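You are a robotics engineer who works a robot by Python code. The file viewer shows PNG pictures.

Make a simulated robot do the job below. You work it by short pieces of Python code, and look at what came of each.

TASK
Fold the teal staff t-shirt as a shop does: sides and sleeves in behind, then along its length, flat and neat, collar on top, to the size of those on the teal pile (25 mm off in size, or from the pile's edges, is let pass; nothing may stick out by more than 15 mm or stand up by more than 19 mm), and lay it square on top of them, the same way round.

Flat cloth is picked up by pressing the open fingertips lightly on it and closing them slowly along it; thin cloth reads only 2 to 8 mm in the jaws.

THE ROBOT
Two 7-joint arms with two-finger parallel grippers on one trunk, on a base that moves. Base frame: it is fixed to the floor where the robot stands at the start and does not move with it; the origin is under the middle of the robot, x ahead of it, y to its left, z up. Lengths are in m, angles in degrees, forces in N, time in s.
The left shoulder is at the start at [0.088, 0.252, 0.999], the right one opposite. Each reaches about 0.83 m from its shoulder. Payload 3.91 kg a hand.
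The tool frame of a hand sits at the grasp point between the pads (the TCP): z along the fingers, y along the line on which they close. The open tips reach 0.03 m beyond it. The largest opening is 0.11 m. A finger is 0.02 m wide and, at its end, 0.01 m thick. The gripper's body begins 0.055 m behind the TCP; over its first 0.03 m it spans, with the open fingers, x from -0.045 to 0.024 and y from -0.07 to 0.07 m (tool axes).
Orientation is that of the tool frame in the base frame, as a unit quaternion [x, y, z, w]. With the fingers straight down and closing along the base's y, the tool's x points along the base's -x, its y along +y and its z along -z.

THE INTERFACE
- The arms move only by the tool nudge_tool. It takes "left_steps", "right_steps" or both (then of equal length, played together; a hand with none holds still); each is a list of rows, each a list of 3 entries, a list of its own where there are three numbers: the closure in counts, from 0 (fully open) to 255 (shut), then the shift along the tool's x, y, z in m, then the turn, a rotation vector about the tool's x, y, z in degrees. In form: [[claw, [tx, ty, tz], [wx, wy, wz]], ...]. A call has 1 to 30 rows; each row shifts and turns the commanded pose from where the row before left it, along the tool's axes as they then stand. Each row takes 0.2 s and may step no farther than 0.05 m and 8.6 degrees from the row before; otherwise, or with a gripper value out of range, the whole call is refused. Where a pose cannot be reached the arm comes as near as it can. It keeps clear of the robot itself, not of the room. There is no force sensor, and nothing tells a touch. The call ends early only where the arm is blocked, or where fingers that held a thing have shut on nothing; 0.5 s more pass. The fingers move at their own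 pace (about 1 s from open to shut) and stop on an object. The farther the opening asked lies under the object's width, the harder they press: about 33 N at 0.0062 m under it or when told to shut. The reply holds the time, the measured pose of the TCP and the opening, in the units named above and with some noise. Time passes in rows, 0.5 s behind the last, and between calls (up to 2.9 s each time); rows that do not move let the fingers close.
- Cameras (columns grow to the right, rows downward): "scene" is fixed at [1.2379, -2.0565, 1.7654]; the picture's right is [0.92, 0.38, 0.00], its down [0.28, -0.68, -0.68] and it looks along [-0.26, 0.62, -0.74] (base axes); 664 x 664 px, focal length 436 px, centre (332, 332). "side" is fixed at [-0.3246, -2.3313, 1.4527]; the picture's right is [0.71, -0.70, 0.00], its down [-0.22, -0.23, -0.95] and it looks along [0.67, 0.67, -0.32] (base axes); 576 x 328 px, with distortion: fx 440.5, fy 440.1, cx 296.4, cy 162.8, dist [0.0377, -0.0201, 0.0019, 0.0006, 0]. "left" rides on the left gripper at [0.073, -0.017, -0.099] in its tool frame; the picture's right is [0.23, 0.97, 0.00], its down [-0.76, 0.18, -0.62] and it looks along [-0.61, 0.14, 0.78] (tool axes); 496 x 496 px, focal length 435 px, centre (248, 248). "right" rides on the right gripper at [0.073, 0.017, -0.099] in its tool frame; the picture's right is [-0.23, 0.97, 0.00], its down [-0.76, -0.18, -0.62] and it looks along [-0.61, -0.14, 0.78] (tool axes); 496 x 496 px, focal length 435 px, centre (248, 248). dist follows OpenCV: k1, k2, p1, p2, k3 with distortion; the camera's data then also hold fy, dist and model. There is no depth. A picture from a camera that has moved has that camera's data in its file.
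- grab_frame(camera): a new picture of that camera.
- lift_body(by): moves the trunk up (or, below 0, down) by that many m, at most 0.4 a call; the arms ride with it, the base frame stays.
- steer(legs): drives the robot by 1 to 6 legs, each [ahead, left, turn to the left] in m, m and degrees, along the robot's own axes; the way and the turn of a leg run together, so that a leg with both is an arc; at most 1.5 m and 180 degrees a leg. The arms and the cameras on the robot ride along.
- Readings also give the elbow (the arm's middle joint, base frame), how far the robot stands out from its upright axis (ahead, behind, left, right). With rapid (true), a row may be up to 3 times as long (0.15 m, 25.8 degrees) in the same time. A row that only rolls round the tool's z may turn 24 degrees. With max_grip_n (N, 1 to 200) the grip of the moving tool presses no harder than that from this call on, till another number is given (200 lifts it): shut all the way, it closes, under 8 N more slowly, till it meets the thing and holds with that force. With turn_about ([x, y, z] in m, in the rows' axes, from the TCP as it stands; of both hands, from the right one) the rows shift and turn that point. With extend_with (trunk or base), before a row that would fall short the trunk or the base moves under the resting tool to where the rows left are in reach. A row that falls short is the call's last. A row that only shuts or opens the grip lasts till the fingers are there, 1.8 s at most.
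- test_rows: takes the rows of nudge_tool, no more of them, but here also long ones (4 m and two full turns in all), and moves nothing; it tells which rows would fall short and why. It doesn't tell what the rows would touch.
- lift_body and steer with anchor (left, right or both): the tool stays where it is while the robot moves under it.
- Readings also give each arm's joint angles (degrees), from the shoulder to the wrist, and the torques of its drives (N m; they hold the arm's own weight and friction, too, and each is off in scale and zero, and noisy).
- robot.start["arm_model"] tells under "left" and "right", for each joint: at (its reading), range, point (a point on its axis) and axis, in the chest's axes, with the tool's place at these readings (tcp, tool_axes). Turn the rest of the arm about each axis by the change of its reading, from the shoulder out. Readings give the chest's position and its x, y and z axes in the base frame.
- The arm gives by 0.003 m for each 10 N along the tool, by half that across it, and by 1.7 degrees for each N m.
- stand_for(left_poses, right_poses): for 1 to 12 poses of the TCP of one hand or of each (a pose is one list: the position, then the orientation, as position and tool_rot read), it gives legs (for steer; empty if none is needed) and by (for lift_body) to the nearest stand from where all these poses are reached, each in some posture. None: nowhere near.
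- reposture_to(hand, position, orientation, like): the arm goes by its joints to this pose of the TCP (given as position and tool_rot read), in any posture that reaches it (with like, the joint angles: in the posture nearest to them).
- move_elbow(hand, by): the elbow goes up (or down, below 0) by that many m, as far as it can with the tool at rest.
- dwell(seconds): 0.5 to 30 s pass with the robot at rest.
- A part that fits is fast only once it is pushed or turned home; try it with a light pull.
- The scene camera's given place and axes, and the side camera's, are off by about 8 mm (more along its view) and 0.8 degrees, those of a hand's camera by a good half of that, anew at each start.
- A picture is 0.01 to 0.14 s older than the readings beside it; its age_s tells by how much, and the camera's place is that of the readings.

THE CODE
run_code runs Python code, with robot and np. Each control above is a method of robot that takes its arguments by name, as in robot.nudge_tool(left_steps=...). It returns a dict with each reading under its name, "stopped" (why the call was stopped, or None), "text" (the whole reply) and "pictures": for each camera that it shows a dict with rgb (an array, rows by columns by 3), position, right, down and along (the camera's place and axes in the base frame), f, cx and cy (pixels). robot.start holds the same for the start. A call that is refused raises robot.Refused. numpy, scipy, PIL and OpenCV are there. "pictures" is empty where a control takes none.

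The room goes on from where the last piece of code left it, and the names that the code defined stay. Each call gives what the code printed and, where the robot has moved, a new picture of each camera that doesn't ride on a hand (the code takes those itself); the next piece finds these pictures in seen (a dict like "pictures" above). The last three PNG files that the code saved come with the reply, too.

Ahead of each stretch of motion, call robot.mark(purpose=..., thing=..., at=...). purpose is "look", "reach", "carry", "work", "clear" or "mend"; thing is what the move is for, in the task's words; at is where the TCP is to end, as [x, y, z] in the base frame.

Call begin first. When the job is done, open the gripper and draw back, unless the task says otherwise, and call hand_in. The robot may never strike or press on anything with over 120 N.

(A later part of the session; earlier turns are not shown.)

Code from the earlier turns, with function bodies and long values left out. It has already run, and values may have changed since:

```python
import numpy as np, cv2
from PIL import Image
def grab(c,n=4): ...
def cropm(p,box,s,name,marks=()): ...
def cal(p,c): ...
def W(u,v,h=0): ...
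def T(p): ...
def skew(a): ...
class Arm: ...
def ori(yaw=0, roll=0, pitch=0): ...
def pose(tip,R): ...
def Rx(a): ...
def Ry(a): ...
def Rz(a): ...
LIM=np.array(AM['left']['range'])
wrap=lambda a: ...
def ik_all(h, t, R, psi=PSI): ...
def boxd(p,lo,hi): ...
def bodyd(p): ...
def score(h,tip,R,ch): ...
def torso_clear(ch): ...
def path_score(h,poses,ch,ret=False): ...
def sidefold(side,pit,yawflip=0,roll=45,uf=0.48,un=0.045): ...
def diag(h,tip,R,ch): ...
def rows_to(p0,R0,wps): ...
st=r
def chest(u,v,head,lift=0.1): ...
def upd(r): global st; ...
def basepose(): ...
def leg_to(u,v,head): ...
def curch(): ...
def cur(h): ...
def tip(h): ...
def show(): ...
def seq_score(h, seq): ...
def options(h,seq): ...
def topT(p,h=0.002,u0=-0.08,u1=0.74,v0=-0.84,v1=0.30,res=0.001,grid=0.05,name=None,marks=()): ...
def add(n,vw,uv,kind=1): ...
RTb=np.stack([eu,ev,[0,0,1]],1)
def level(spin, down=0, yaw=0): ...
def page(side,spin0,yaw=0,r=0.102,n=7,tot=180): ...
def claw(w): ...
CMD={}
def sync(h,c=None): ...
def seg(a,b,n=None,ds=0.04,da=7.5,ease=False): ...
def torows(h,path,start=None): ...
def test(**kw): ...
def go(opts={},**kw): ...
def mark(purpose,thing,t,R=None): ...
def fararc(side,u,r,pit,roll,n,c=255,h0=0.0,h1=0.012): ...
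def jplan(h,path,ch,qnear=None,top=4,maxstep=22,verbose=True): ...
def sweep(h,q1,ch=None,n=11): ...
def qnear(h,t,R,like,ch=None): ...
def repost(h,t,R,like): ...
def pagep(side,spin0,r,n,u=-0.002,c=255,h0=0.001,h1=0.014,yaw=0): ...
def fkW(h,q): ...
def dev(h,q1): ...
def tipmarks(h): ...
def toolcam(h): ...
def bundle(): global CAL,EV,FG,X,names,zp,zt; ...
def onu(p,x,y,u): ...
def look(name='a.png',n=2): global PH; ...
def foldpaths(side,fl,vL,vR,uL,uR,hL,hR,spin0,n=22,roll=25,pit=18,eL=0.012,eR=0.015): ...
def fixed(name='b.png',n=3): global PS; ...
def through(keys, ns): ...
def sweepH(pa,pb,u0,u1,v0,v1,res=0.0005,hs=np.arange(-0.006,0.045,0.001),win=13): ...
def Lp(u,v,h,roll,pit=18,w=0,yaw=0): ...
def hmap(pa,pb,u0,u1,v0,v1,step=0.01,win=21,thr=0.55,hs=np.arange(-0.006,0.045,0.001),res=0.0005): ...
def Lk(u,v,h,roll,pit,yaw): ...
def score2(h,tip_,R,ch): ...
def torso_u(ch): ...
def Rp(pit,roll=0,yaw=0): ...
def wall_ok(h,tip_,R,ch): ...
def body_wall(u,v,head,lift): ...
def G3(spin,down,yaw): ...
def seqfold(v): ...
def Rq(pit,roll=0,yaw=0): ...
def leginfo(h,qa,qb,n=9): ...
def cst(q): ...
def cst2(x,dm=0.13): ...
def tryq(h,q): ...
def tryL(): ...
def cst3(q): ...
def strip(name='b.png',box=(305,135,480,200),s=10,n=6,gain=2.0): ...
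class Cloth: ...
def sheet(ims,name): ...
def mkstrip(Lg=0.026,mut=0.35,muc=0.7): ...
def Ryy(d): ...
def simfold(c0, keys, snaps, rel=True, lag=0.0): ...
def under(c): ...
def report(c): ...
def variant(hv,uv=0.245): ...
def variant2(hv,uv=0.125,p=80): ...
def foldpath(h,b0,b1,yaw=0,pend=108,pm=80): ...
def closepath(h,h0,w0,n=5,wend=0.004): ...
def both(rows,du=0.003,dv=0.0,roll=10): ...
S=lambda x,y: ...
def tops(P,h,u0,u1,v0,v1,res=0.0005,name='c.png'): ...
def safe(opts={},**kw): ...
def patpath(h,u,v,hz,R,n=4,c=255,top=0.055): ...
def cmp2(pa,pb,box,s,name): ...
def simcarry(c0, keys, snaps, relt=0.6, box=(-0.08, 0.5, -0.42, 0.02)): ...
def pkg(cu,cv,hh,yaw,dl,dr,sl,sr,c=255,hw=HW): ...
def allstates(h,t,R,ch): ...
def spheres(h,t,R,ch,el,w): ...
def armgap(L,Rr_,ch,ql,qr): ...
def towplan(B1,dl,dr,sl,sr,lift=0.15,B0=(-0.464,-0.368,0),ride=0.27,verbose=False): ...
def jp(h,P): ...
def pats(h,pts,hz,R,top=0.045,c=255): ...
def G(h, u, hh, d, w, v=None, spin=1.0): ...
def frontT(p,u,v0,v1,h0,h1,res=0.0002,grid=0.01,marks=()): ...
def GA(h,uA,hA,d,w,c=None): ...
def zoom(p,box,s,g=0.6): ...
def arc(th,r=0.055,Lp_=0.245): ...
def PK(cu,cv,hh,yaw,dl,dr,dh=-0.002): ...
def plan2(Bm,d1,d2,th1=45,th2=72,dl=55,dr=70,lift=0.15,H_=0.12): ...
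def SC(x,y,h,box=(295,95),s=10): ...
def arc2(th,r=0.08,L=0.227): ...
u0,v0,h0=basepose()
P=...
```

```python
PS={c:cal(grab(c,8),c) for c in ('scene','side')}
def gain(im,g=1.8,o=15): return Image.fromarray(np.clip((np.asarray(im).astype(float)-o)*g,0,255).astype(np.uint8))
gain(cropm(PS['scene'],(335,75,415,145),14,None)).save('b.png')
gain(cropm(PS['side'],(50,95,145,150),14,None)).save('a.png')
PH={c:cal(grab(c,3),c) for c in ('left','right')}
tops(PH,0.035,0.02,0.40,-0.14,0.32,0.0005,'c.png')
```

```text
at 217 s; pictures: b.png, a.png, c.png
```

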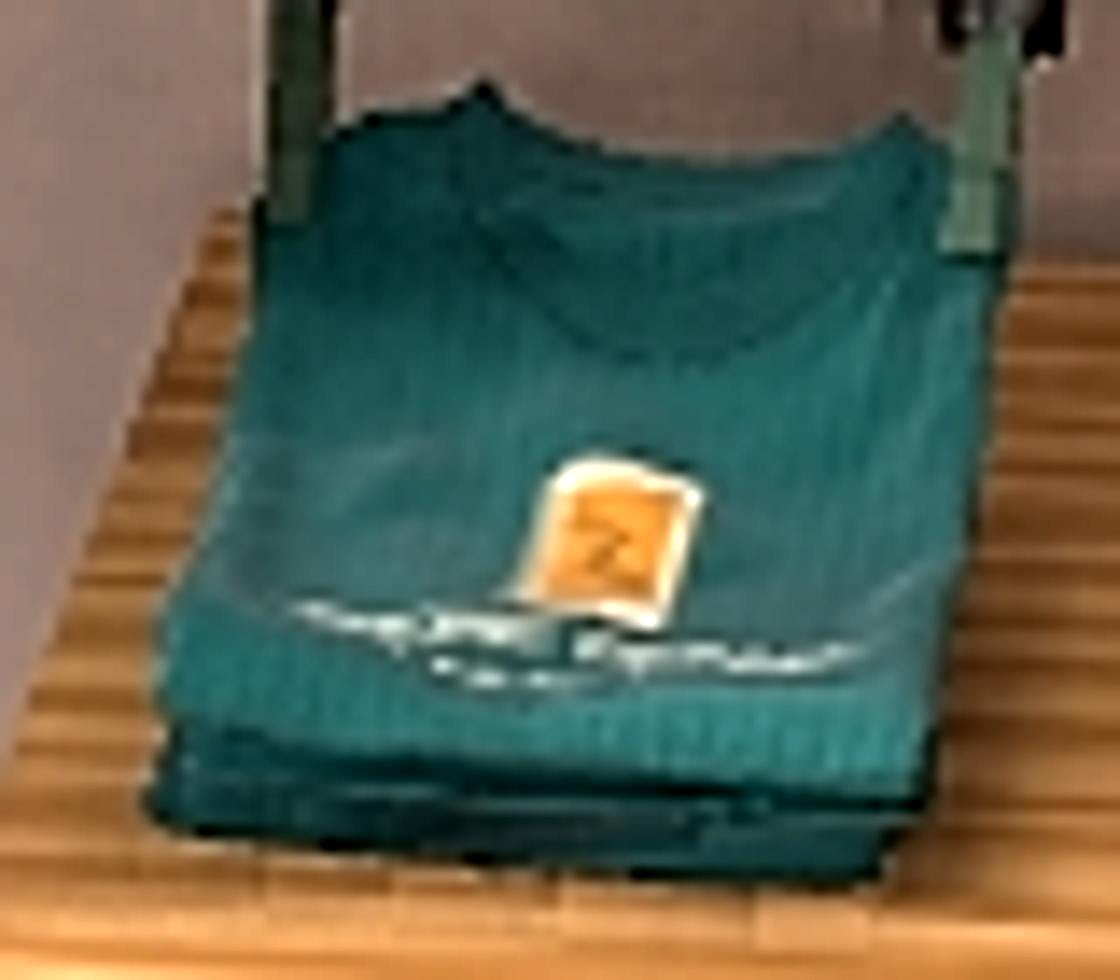

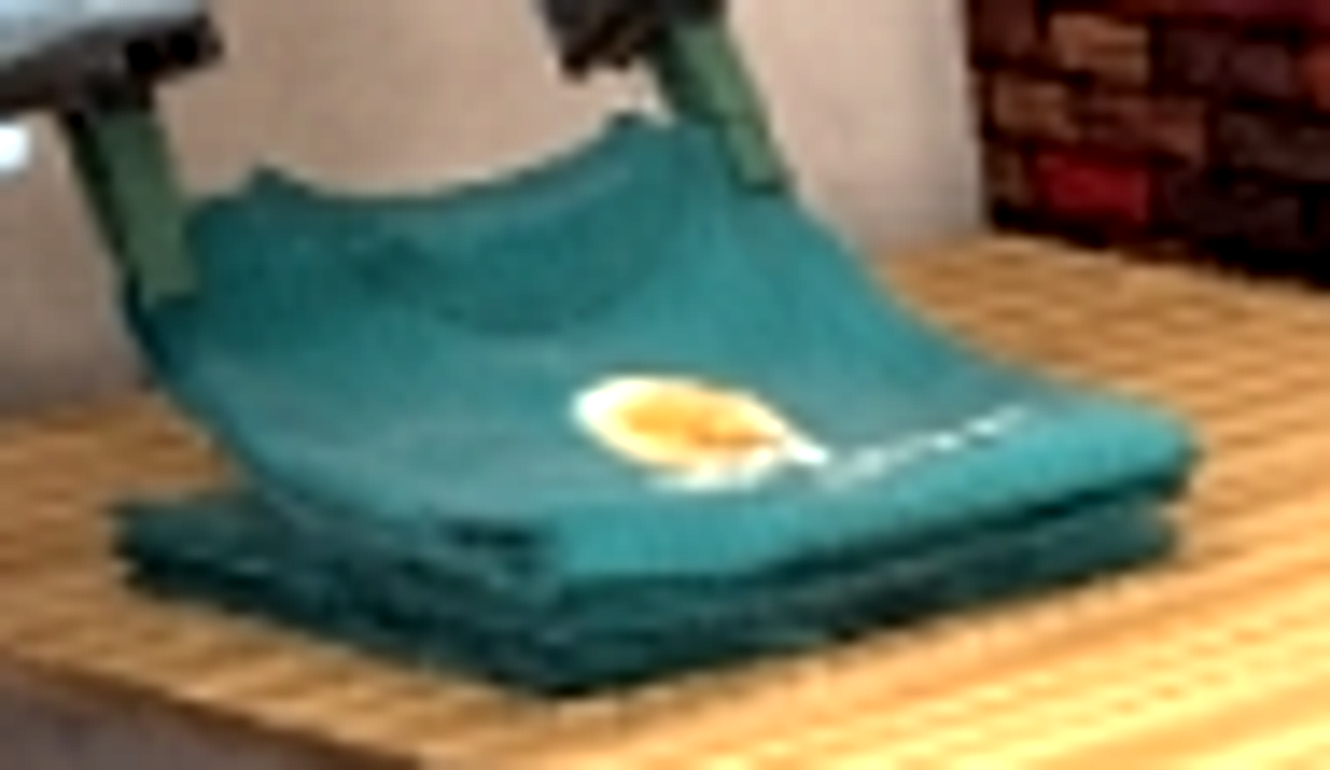

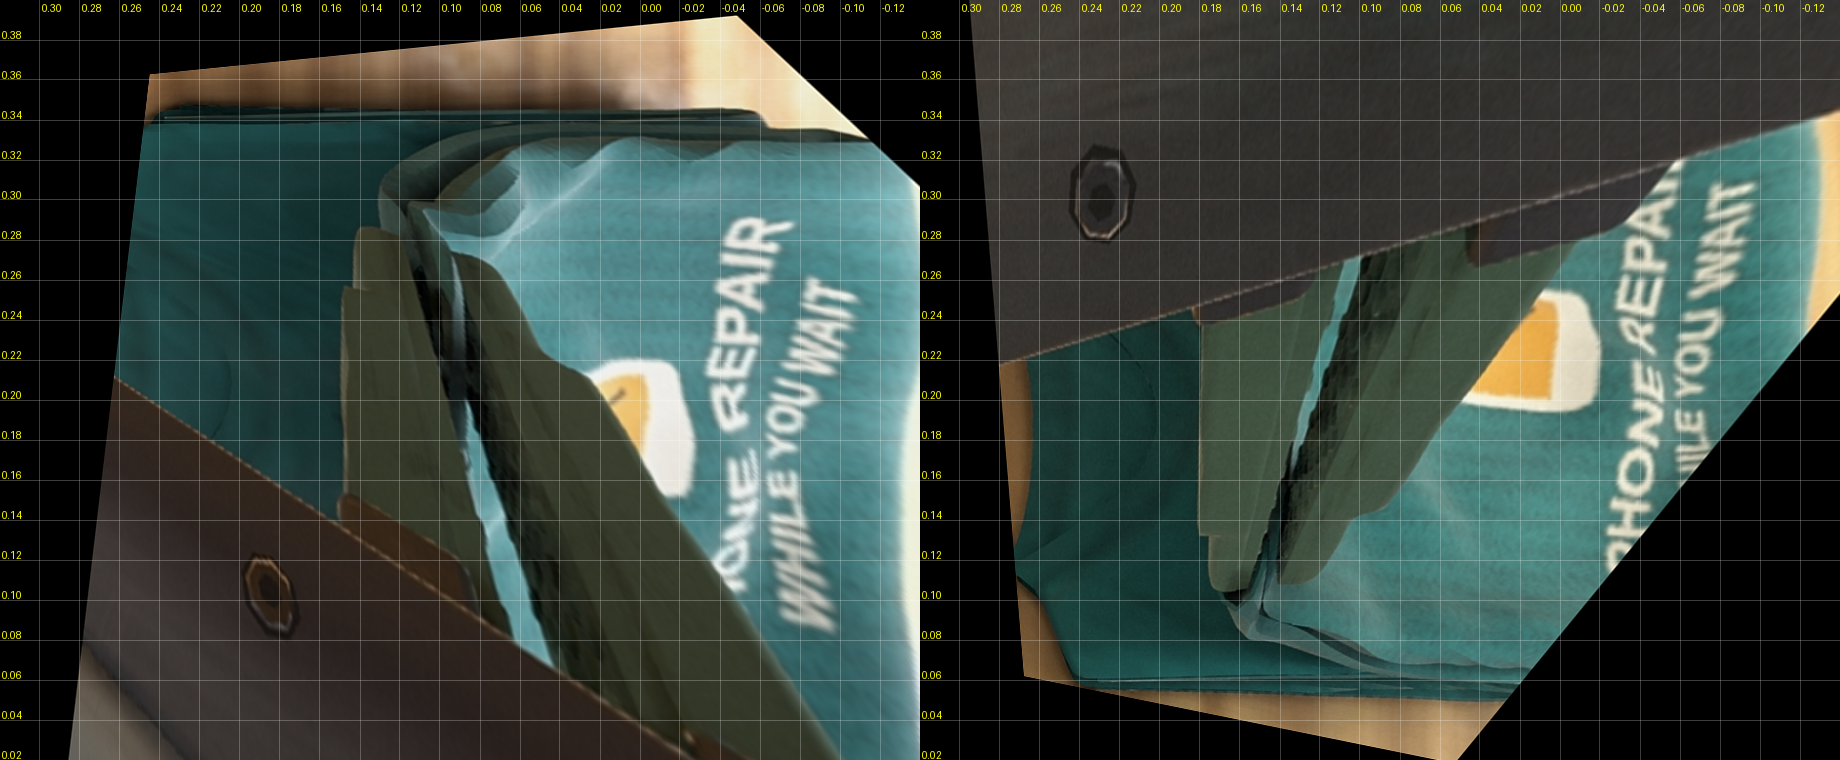

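```python
ks=through([[0.2036,0.188,0.122,-91,58,74],[0.204,0.206,0.096,-90.4,57,73],[0.204,0.217,0.068,-90,56,72]],[3,4])
P=[PK(*k) for k in ks]
ch=curch()
r=jp('left',[(p[0],p[1],ch) for p in P]);r2=jp('right',[(p[0],p[1],ch) for p in P])
print(r[1].round(0),r2[1].round(0),armgap(P[-1][0],P[-1][1],ch,r[2][-1],r2[2][-1]))
safe(left=[p[0] for p in P],right=[p[1] for p in P])
show()
PS={c:cal(grab(c,8),c) for c in ('scene','side')}
im=Image.new('RGB',(1330,1600));im.paste(gain(cropm(PS['scene'],(330,85,425,144),14,None)),(0,0));im.paste(gain(cropm(PS['side'],(50,95,145,150),14,None)),(0,830));im.save('b.png')
look('a.png',3)
tops(PH,0.035,0.02,0.40,-0.14,0.32,0.0005,'c.png')
```

```text
[15. 15. 14. 13. 12. 11. 10.] [14. 13. 12. 11. 11. 10. 10.] 0.019197950821560304
left err mm [-0.4 -1.   0.3] deg [-0.  -0.1  0. ] tip [0.3298 0.216  0.0683] w 0.0071 tq [23.56, -1.25, 3.76, 4.4, 0.67, 0.33, 0.04]
right err mm [ 0.4 -1.6  0.1] deg [-0.1 -0.2  0.3] tip [0.0782 0.2154 0.0661] w 0.0062 tq [15.52, -0.87, 8.27, 1.07, -0.03, -0.1, 0.1]
t 218.4 base [-0.315  0.077  6.048] chest z 1.1539
left tip [0.3298 0.216  0.0683] w 0.0071 q [90.8, 7.0, -37.9, 43.7, 70.2, -90.5, -163.3] tq [23.56, -1.25, 3.76, 4.4, 0.67, 0.33, 0.04]
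right tip [0.0782 0.2154 0.0661] w 0.0062 q [112.9, -13.6, -98.8, 75.5, 90.6, -99.2, 95.6] tq [15.52, -0.87, 8.27, 1.07, -0.03, -0.1, 0.1]
at 219 s; pictures: scene, side, b.png, a.png, c.png
```

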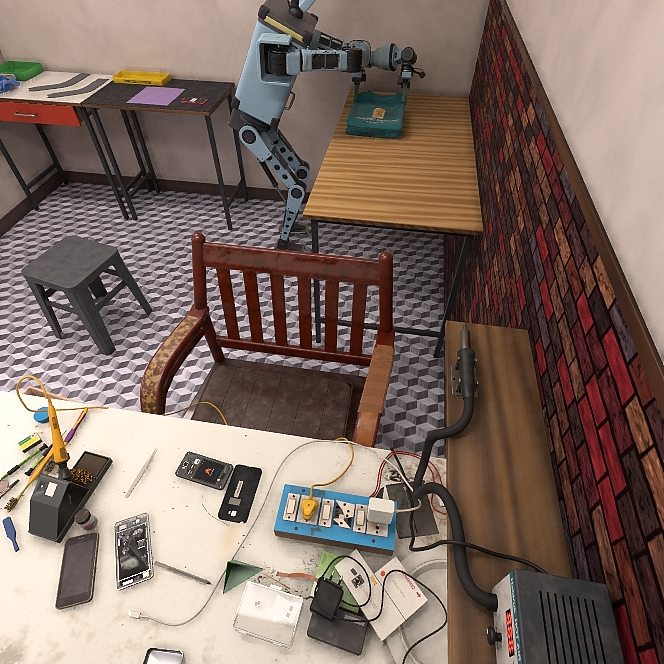

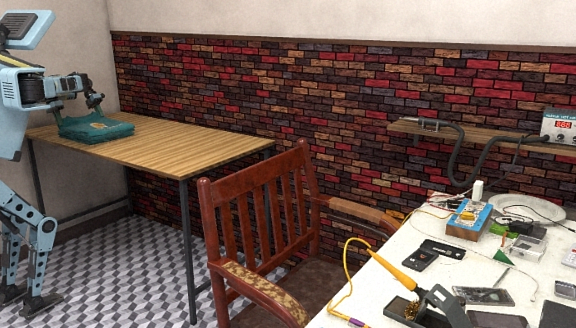

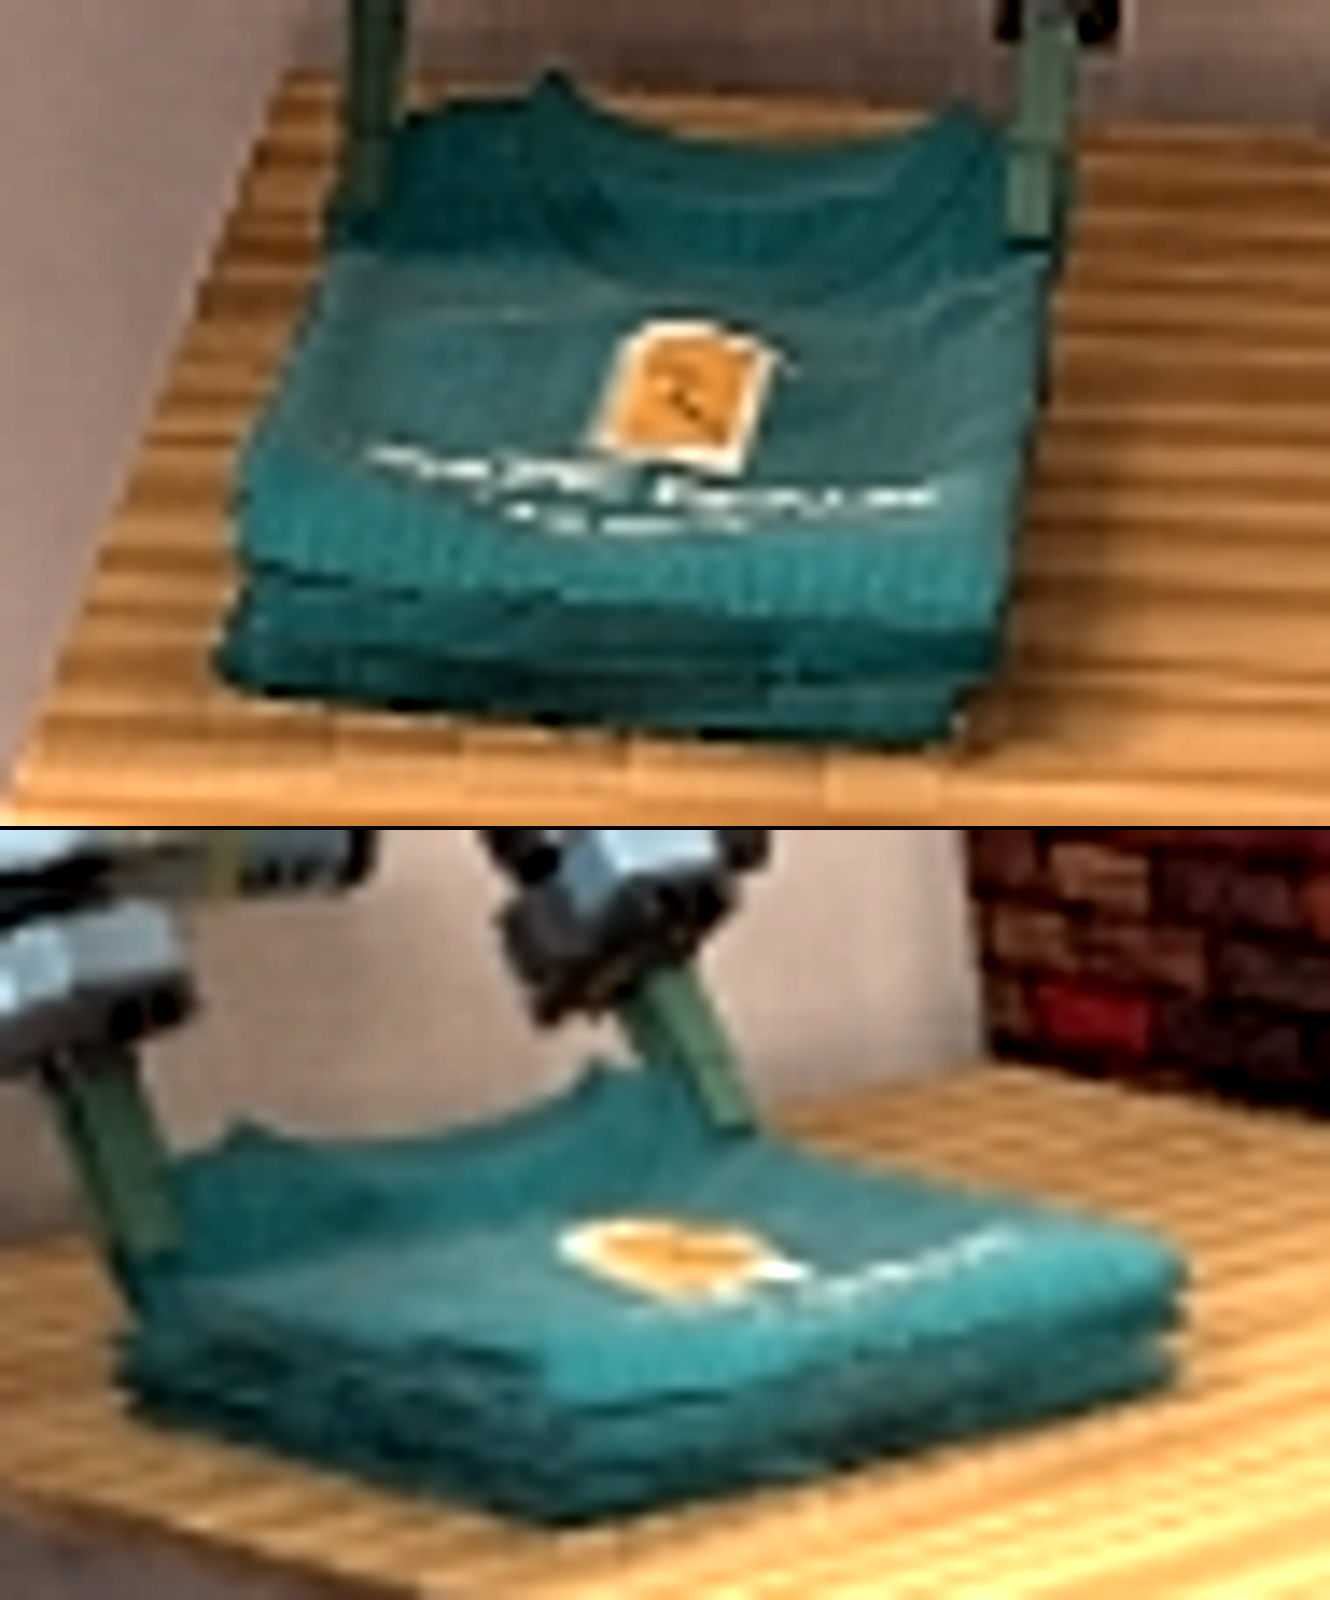

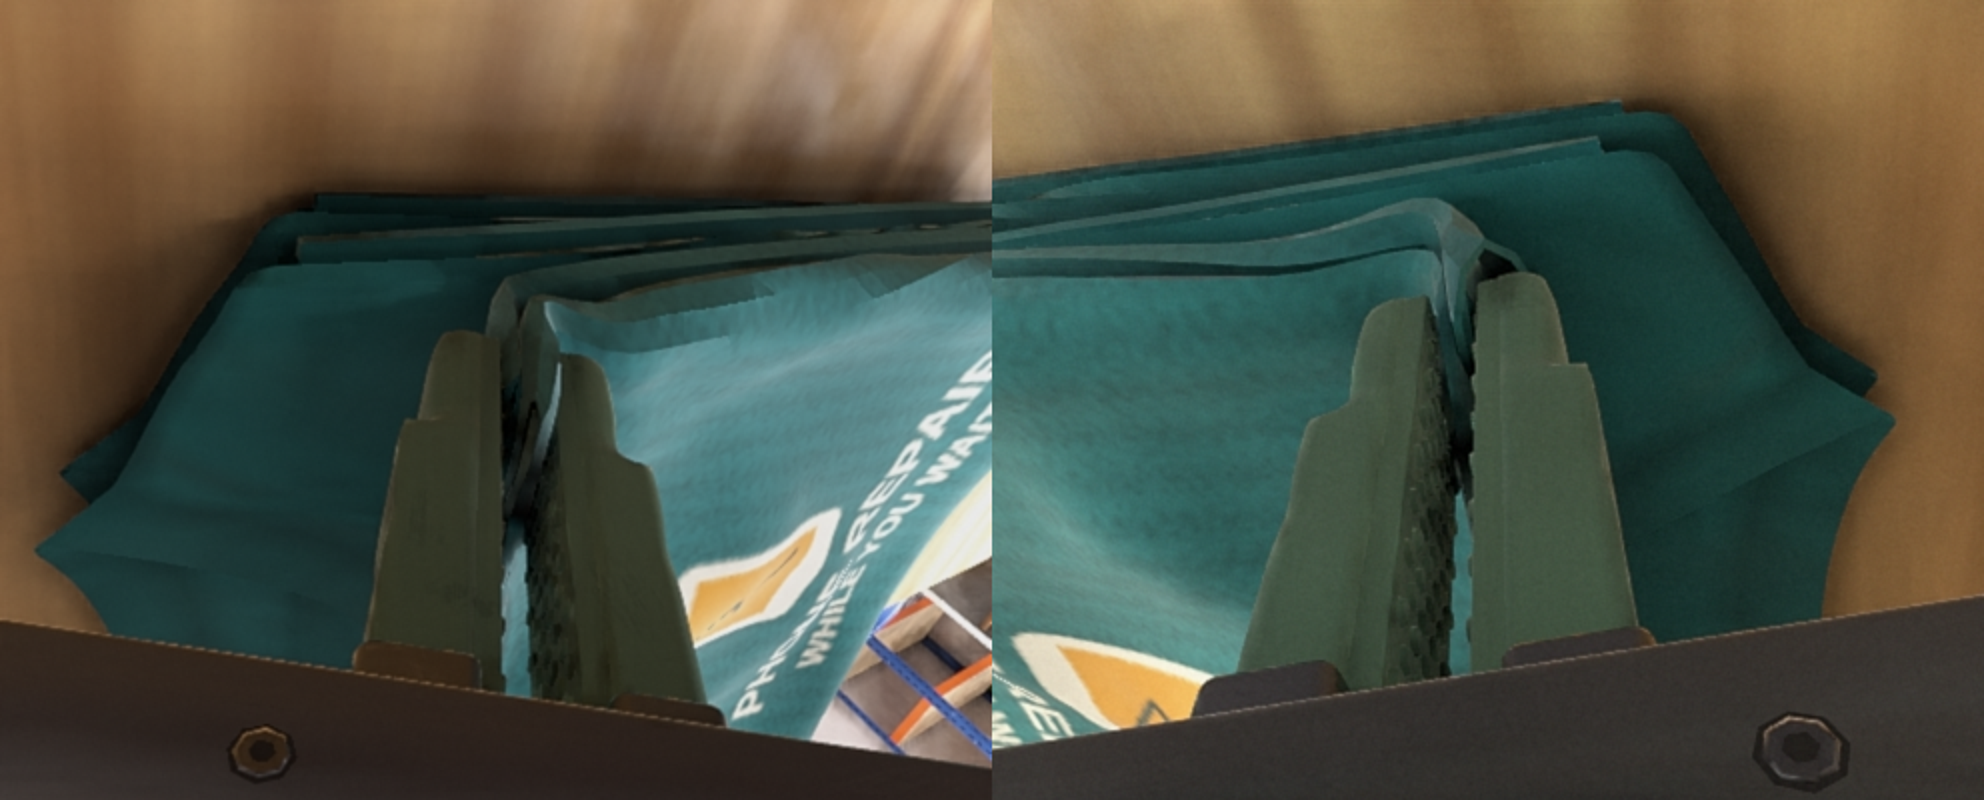

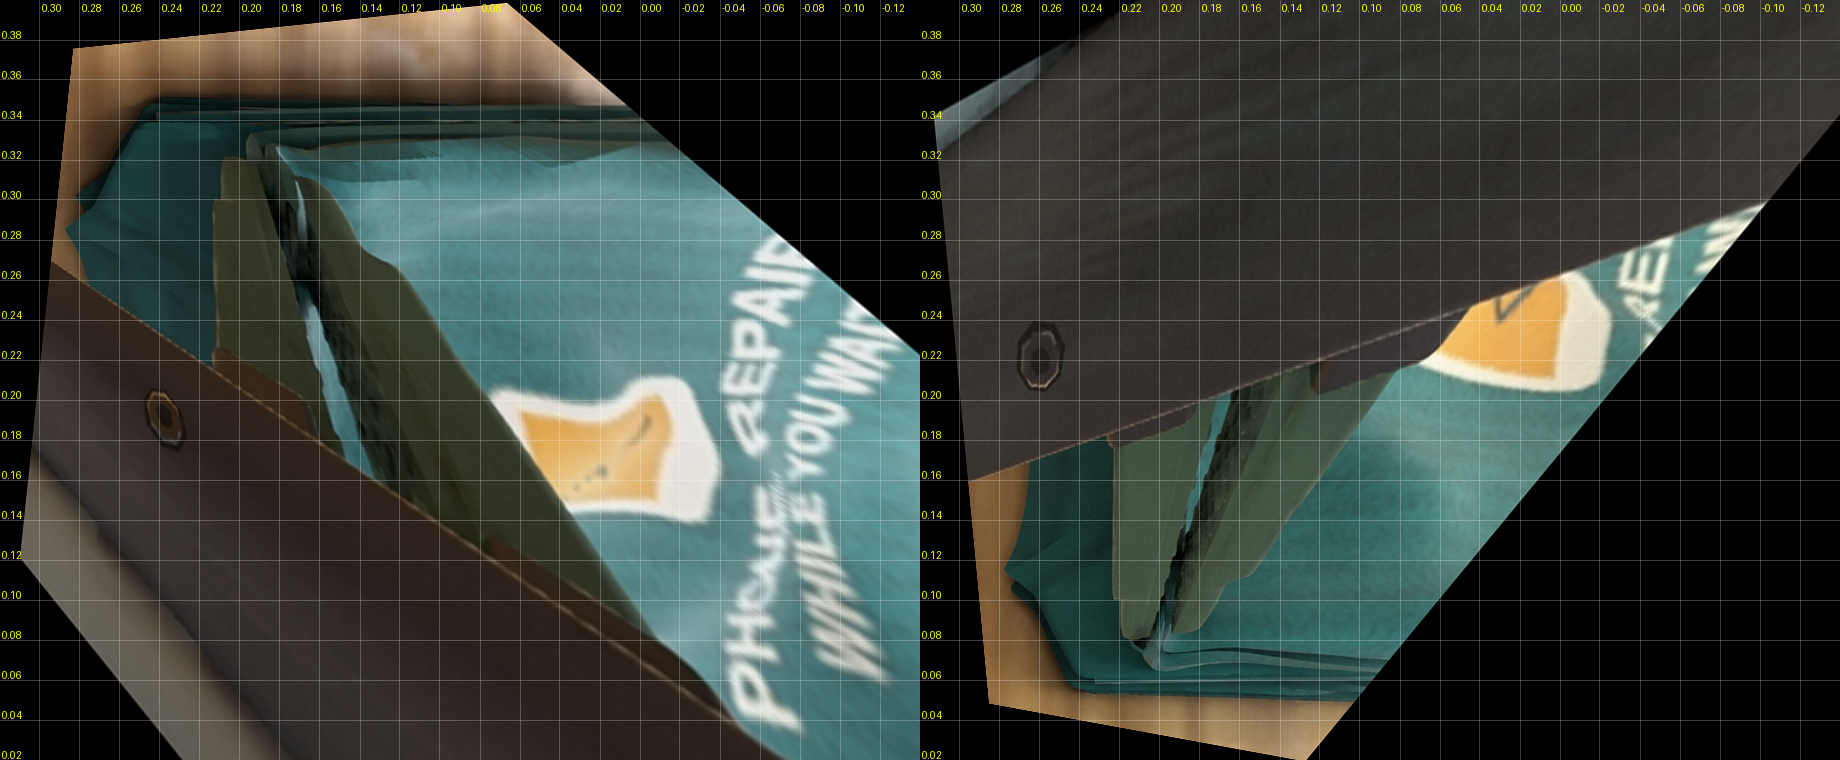

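```python
def pz(h,u,v,hh,dn,w,yaw=-90): return (W(u,v,hh),level(-90 if h=='left' else 90,dn,yaw),claw(w))
L0=CMD['left'];R0=CMD['right']
kl=through([[0.3302,0.217,0.068,56,0.02],[0.3302,0.226,0.073,59,0.05],[0.3302,0.238,0.084,64,0.08],[0.3302,0.236,0.115,68,0.08],[0.328,0.215,0.18,72,0.08]],[2,2,2,3])
kr=through([[0.0778,0.217,0.066,72,0.02],[0.0778,0.226,0.068,74,0.05],[0.0778,0.237,0.074,78,0.08],[0.0778,0.236,0.105,80,0.08],[0.08,0.215,0.17,82,0.08]],[2,2,2,3])
Lp=[(L0[0],L0[1],claw(0.02))]+[pz('left',*k) for k in kl]
Rp=[(R0[0],R0[1],claw(0.02))]+[pz('right',*k) for k in kr]
ch=curch()
r=jp('left',[(a,b,ch) for a,b in zip(Lp,Rp)]);r2=jp('right',[(a,b,ch) for a,b in zip(Lp,Rp)])
print(r[1].round(0),r2[1].round(0),[round(armgap(a,b,ch,qa,qb),3) for a,b,qa,qb in zip(Lp,Rp,r[2],r2[2])])
test(left=Lp,right=Rp)
```

```text
[10. 11. 11. 13. 14. 16. 18. 19. 21. 21.] [ 9.  9.  9.  9. 10. 11. 12. 13. 15. 17.] [np.float64(0.021), np.float64(0.02), np.float64(0.02), np.float64(0.021), np.float64(0.023), np.float64(0.024), np.float64(0.025), np.float64(0.027), np.float64(0.03), np.float64(0.033)]
every row is in reach
at 219 s; pictures: scene, side
```

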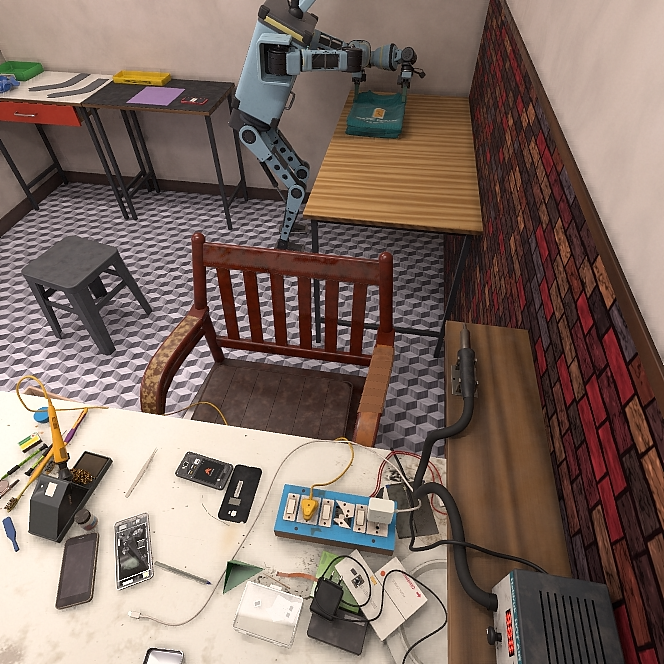

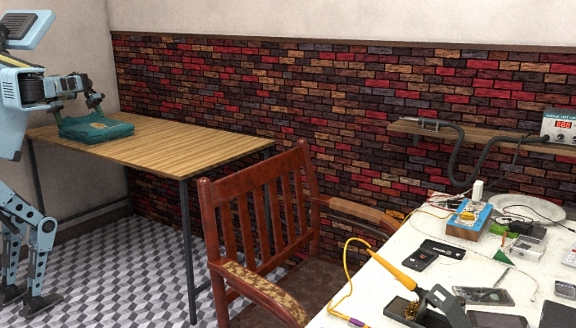

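```python
mark('clear','teal staff t-shirt',W(0.204,0.215,0.2))
go(left=Lp[:5],right=Rp[:5])
def both(name='b.png',n=8):
    global PS
    PS={c:cal(grab(c,n),c) for c in ('scene','side')}
    im=Image.new('RGB',(1330,1600));im.paste(gain(cropm(PS['scene'],(330,85,425,144),14,None)),(0,0));im.paste(gain(cropm(PS['side'],(50,95,145,150),14,None)),(0,830));im.save(name)
both();look('a.png',3)
```

```text
left err mm [ 0.2 -1.1  0.4] deg [0.1 0.1 0.2] tip [0.3304 0.2369 0.0844] w 0.0797 tq [23.16, -0.73, 4.48, 3.97, 0.79, 0.08, 0.09]
right err mm [ 0.6 -1.6  0.2] deg [ 0.2 -0.   0.2] tip [0.0784 0.2354 0.0742] w 0.08 tq [16.34, -1.61, 8.7, 0.54, -0.07, -0.23, -0.01]
at 225 s; pictures: scene, side, b.png, a.png
```

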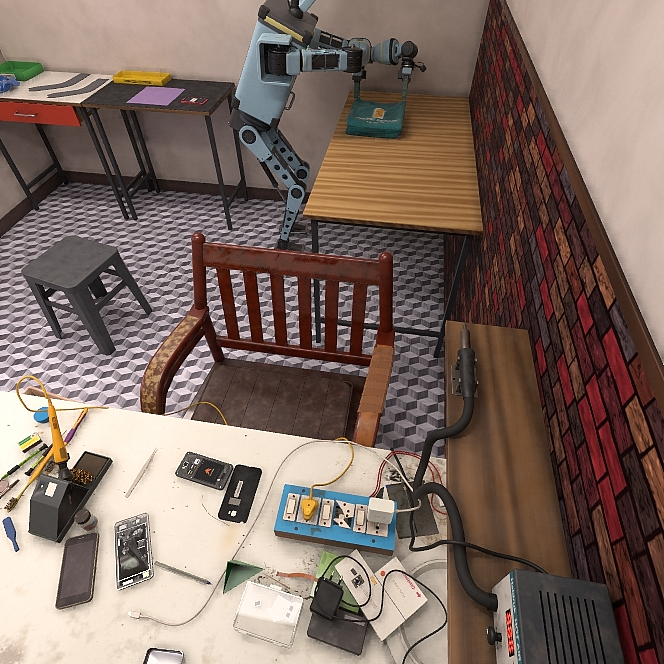

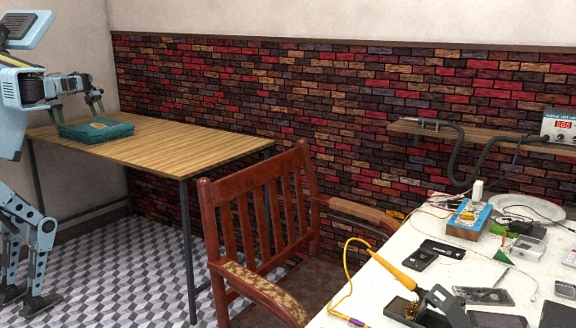

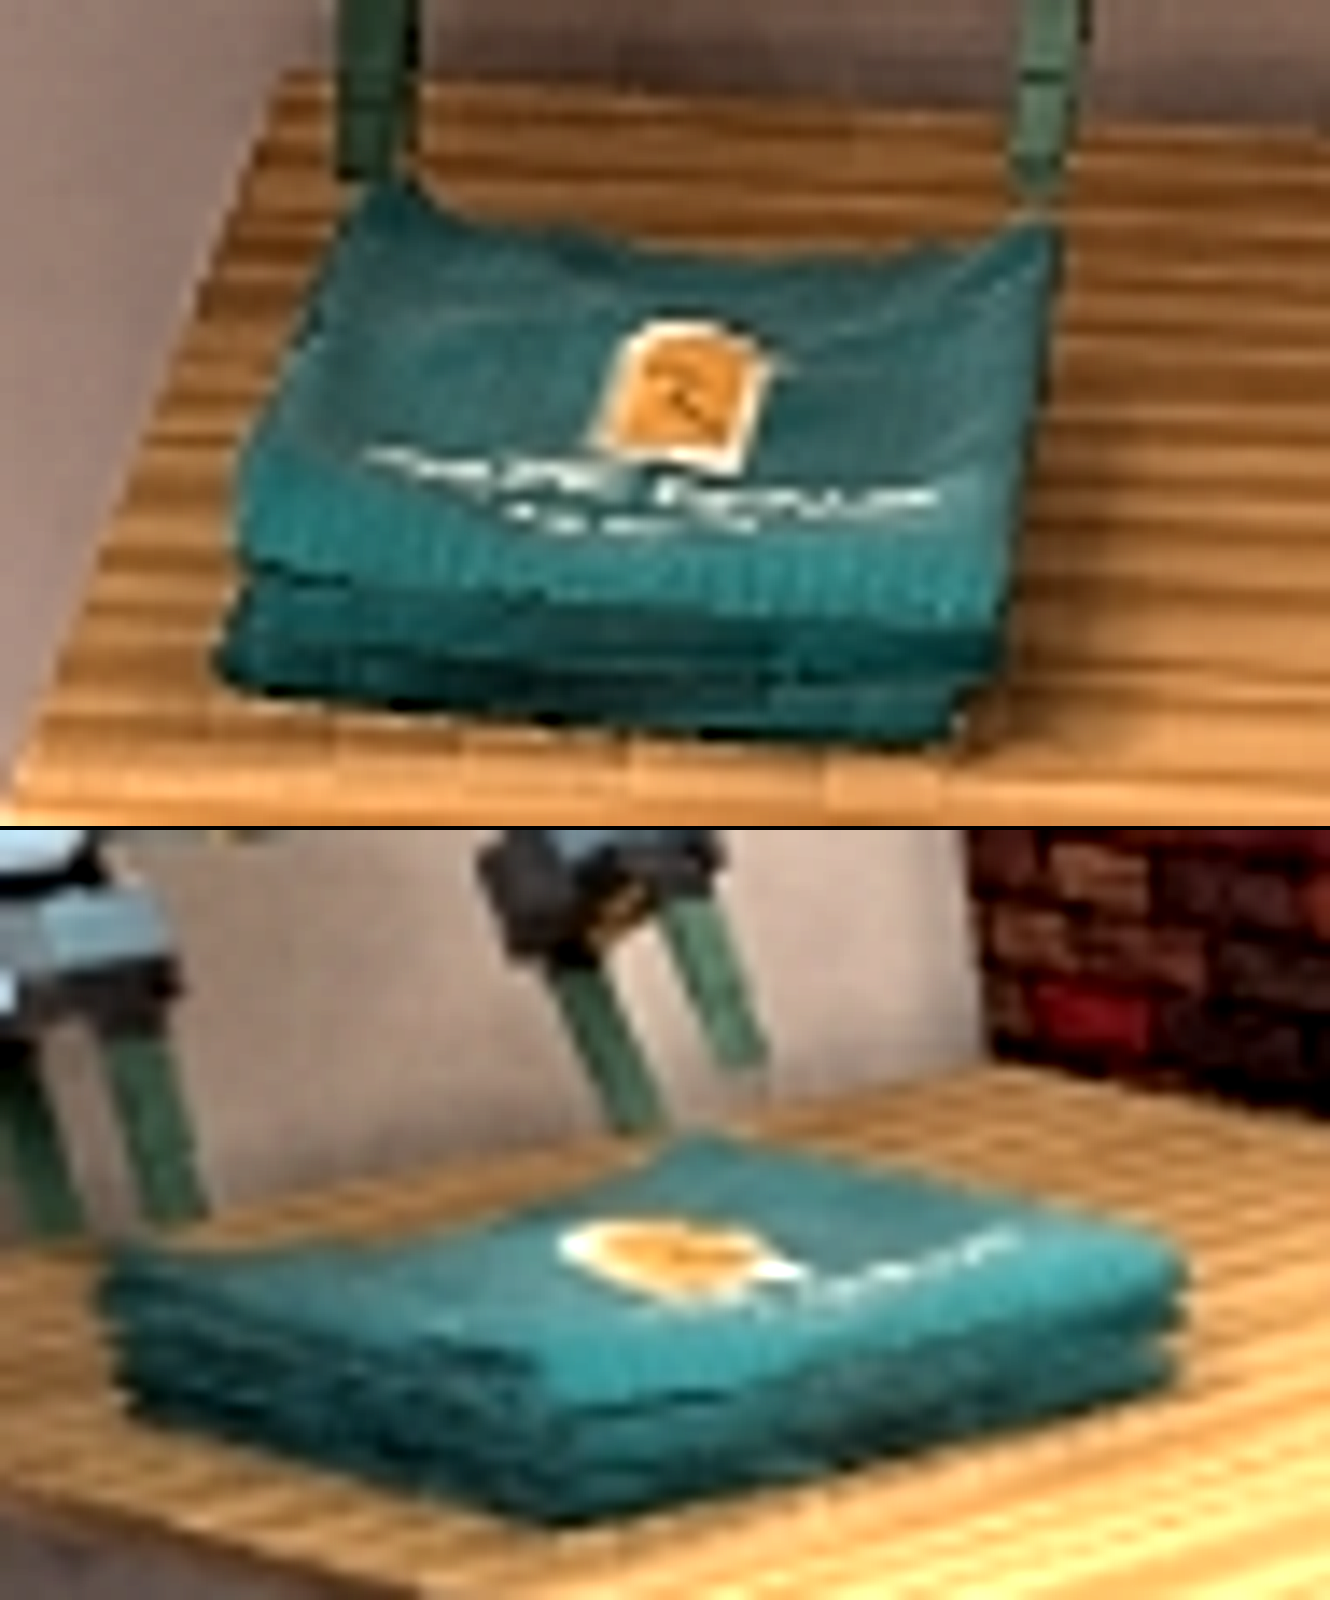

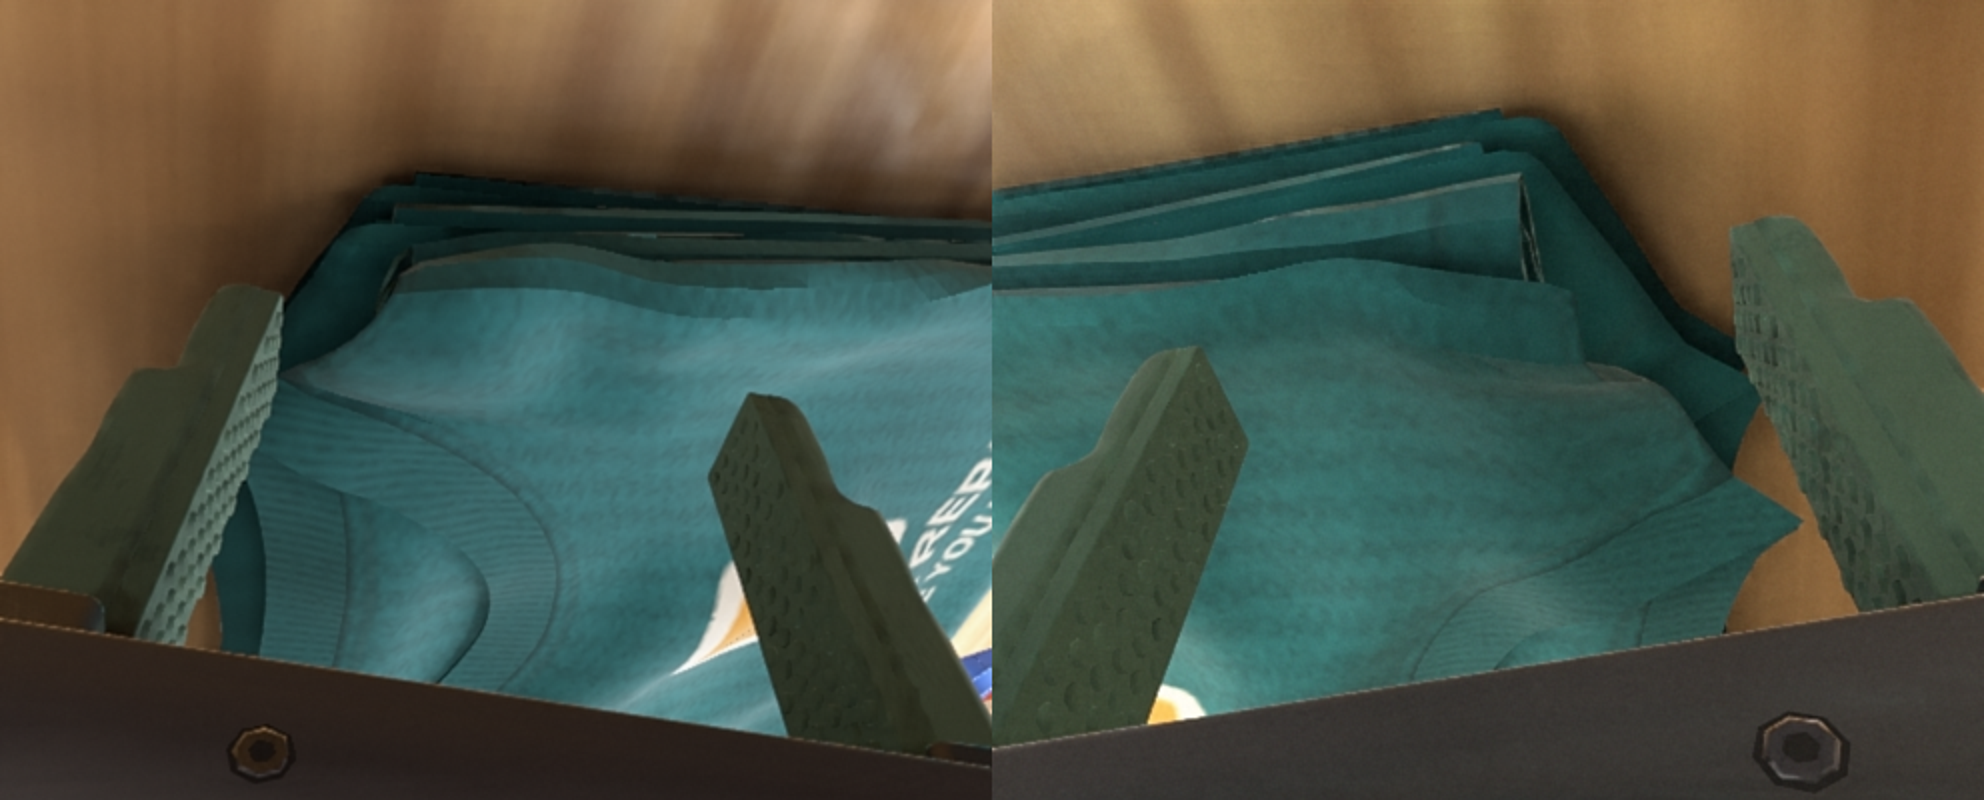

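```python
PREL=PH
for nm,R in [('Rq45',Rq(45)),('Rq0',Rq(0)),('L',CMD['left'][1]),('R',CMD['right'][1])]:
    print(nm,'x',(RTb.T@R[:,0]).round(2),'y',(RTb.T@R[:,1]).round(2),'z',(RTb.T@R[:,2]).round(2))
tops(PH,0.05,0.02,0.40,0.05,0.32,0.0003,'c.png')
```

```text
Rq45 x [0.71 0.   0.71] y [ 0. -1.  0.] z [ 0.71 -0.   -0.71]
Rq0 x [1. 0. 0.] y [ 0. -1.  0.] z [ 0.  0. -1.]
L x [1. 0. 0.] y [-0.   -0.9   0.44] z [ 0.   -0.44 -0.9 ]
R x [-1. -0.  0.] y [-0.    0.98 -0.21] z [ 0.   -0.21 -0.98]
at 225 s; pictures: c.png
```

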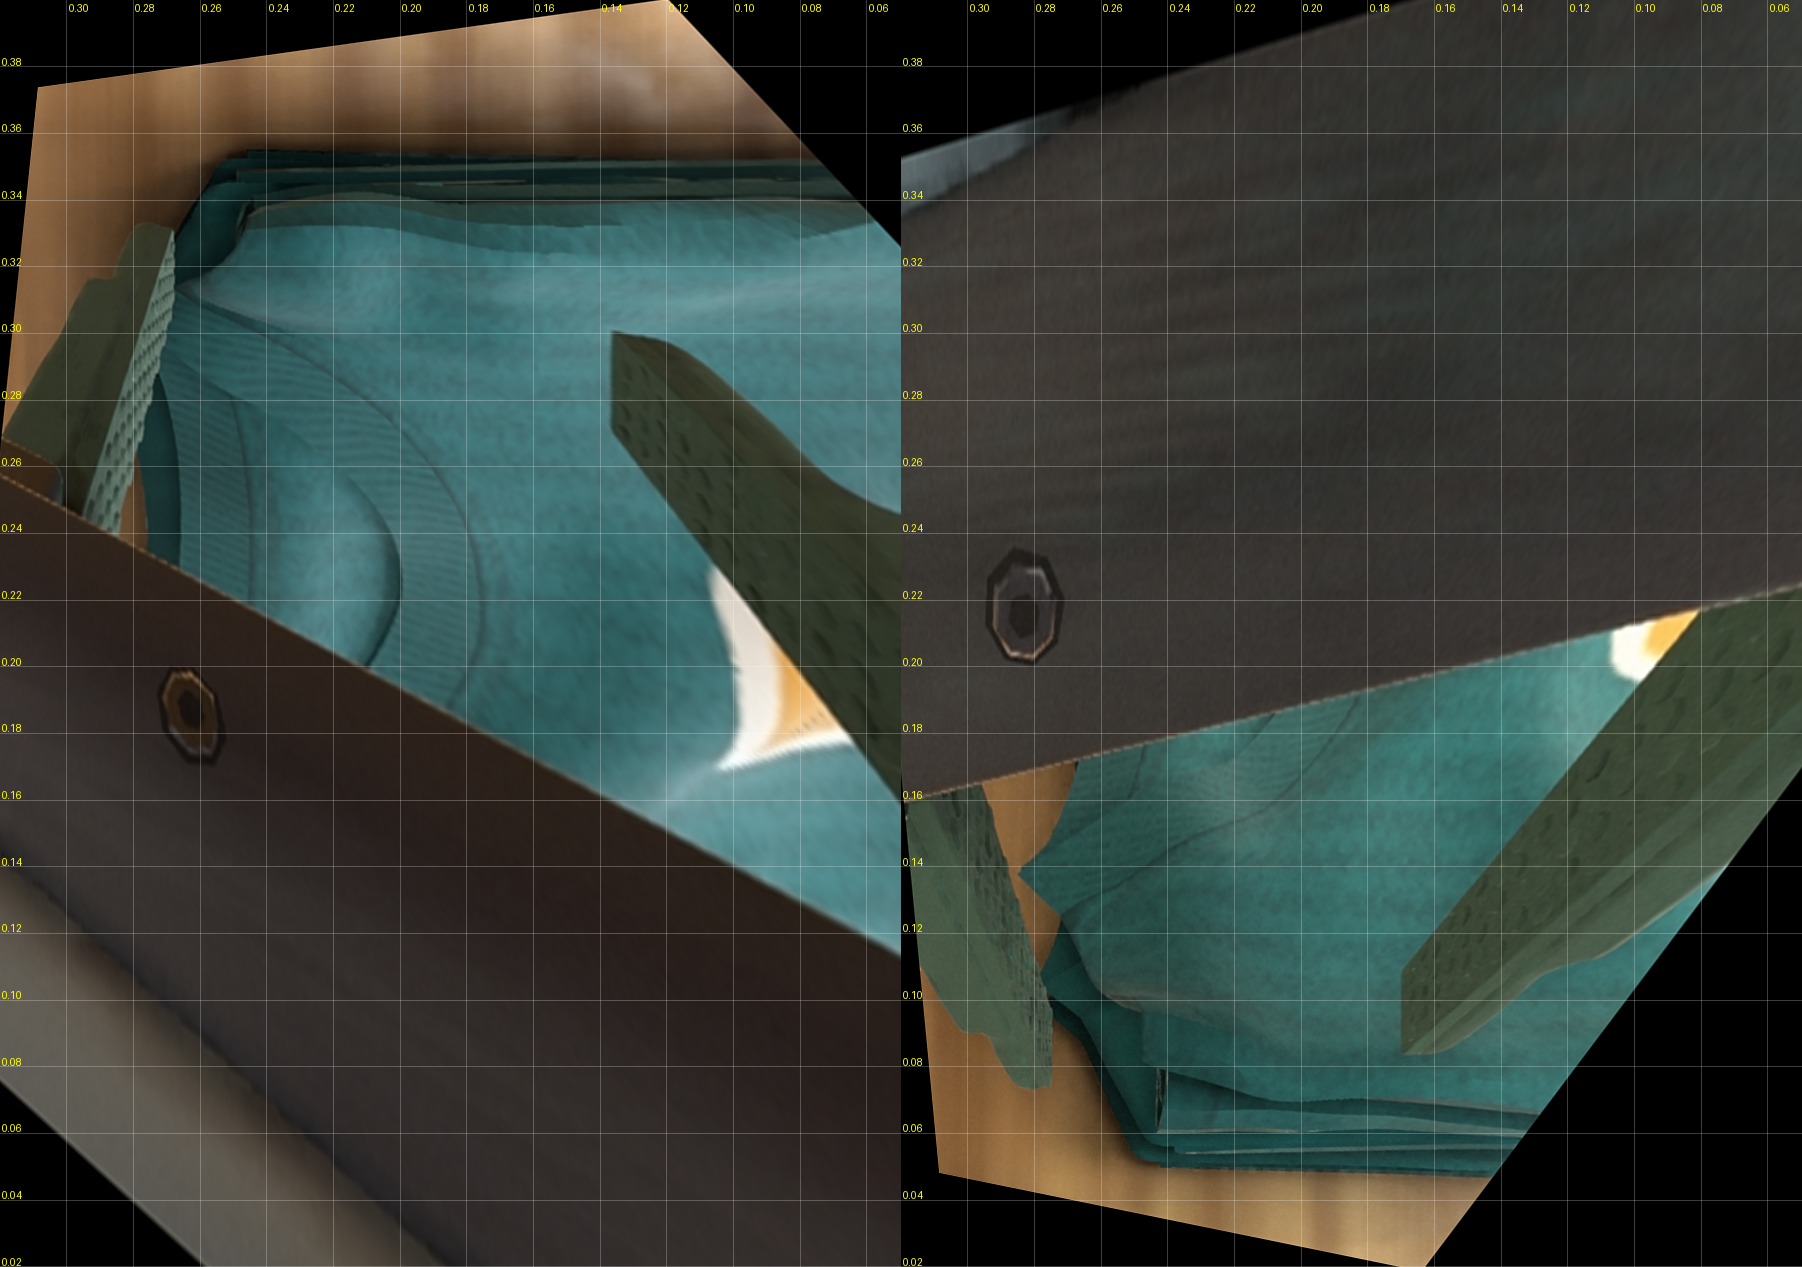

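```python
ch=curch()
for (ul,vl,hl,dl,ur,vr,hr,dr) in [(0.33,0.17,0.24,78,0.09,0.15,0.22,86),(0.33,0.15,0.24,80,0.10,0.13,0.24,88),(0.34,0.15,0.22,80,0.11,0.13,0.22,88),(0.33,0.18,0.24,72,0.10,0.16,0.22,80)]:
    kl=through([[0.3302,0.238,0.084,64,0.08],[0.3302,0.232,0.12,67,0.09],[ul,vl,hl,dl,0.11]],[2,5])
    kr=through([[0.0778,0.237,0.074,78,0.08],[0.079,0.231,0.11,79.5,0.09],[ur,vr,hr,dr,0.11]],[2,5])
    Lp=[pz('left',*k) for k in kl];Rp=[pz('right',*k) for k in kr]
    r=jp('left',[(a,b,ch) for a,b in zip(Lp,Rp)]);r2=jp('right',[(a,b,ch) for a,b in zip(Lp,Rp)])
    print(r[1].round(0),r[2][-1].round(0),r2[1].round(0),r2[2][-1].round(0),[float(round(armgap(a,b,ch,qa,qb),3)) for a,b,qa,qb in zip(Lp,Rp,r[2],r2[2])])
    test(left=Lp,right=Rp)
```

```text
[16. 18. 20. 21. 23. 20. 12.] [ 123.   -2.  -76.   32.   92.  -97. -150.] [11. 12. 14. 17. 21. 25. 27.] [137.   7. -96.  98. 111. -88.  94.] [0.027, 0.029, 0.032, 0.036, 0.039, 0.041, 0.038]
every row is in reach
[16. 18. 20. 22. 23. 17.  5.] [ 124.   -8.  -76.   25.   90.  -98. -151.] [11. 12. 14. 18. 23. 26. 28.] [140.  12. -96. 100. 113. -87.  92.] [0.027, 0.029, 0.033, 0.037, 0.041, 0.043, 0.032]
every row is in reach
Traceback (most recent call last):
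  File "code144", line 7, in <module>
    print(r[1].round(0),r[2][-1].round(0),r2[1].round(0),r2[2][-1].round(0),[float(round(armgap(a,b,ch,qa,qb),3)) for a,b,qa,qb in zip(Lp,Rp,r[2],r2[2])])
          ~^^^
TypeError: 'NoneType' object is not subscriptable
at 225 s; pictures: scene, side
```

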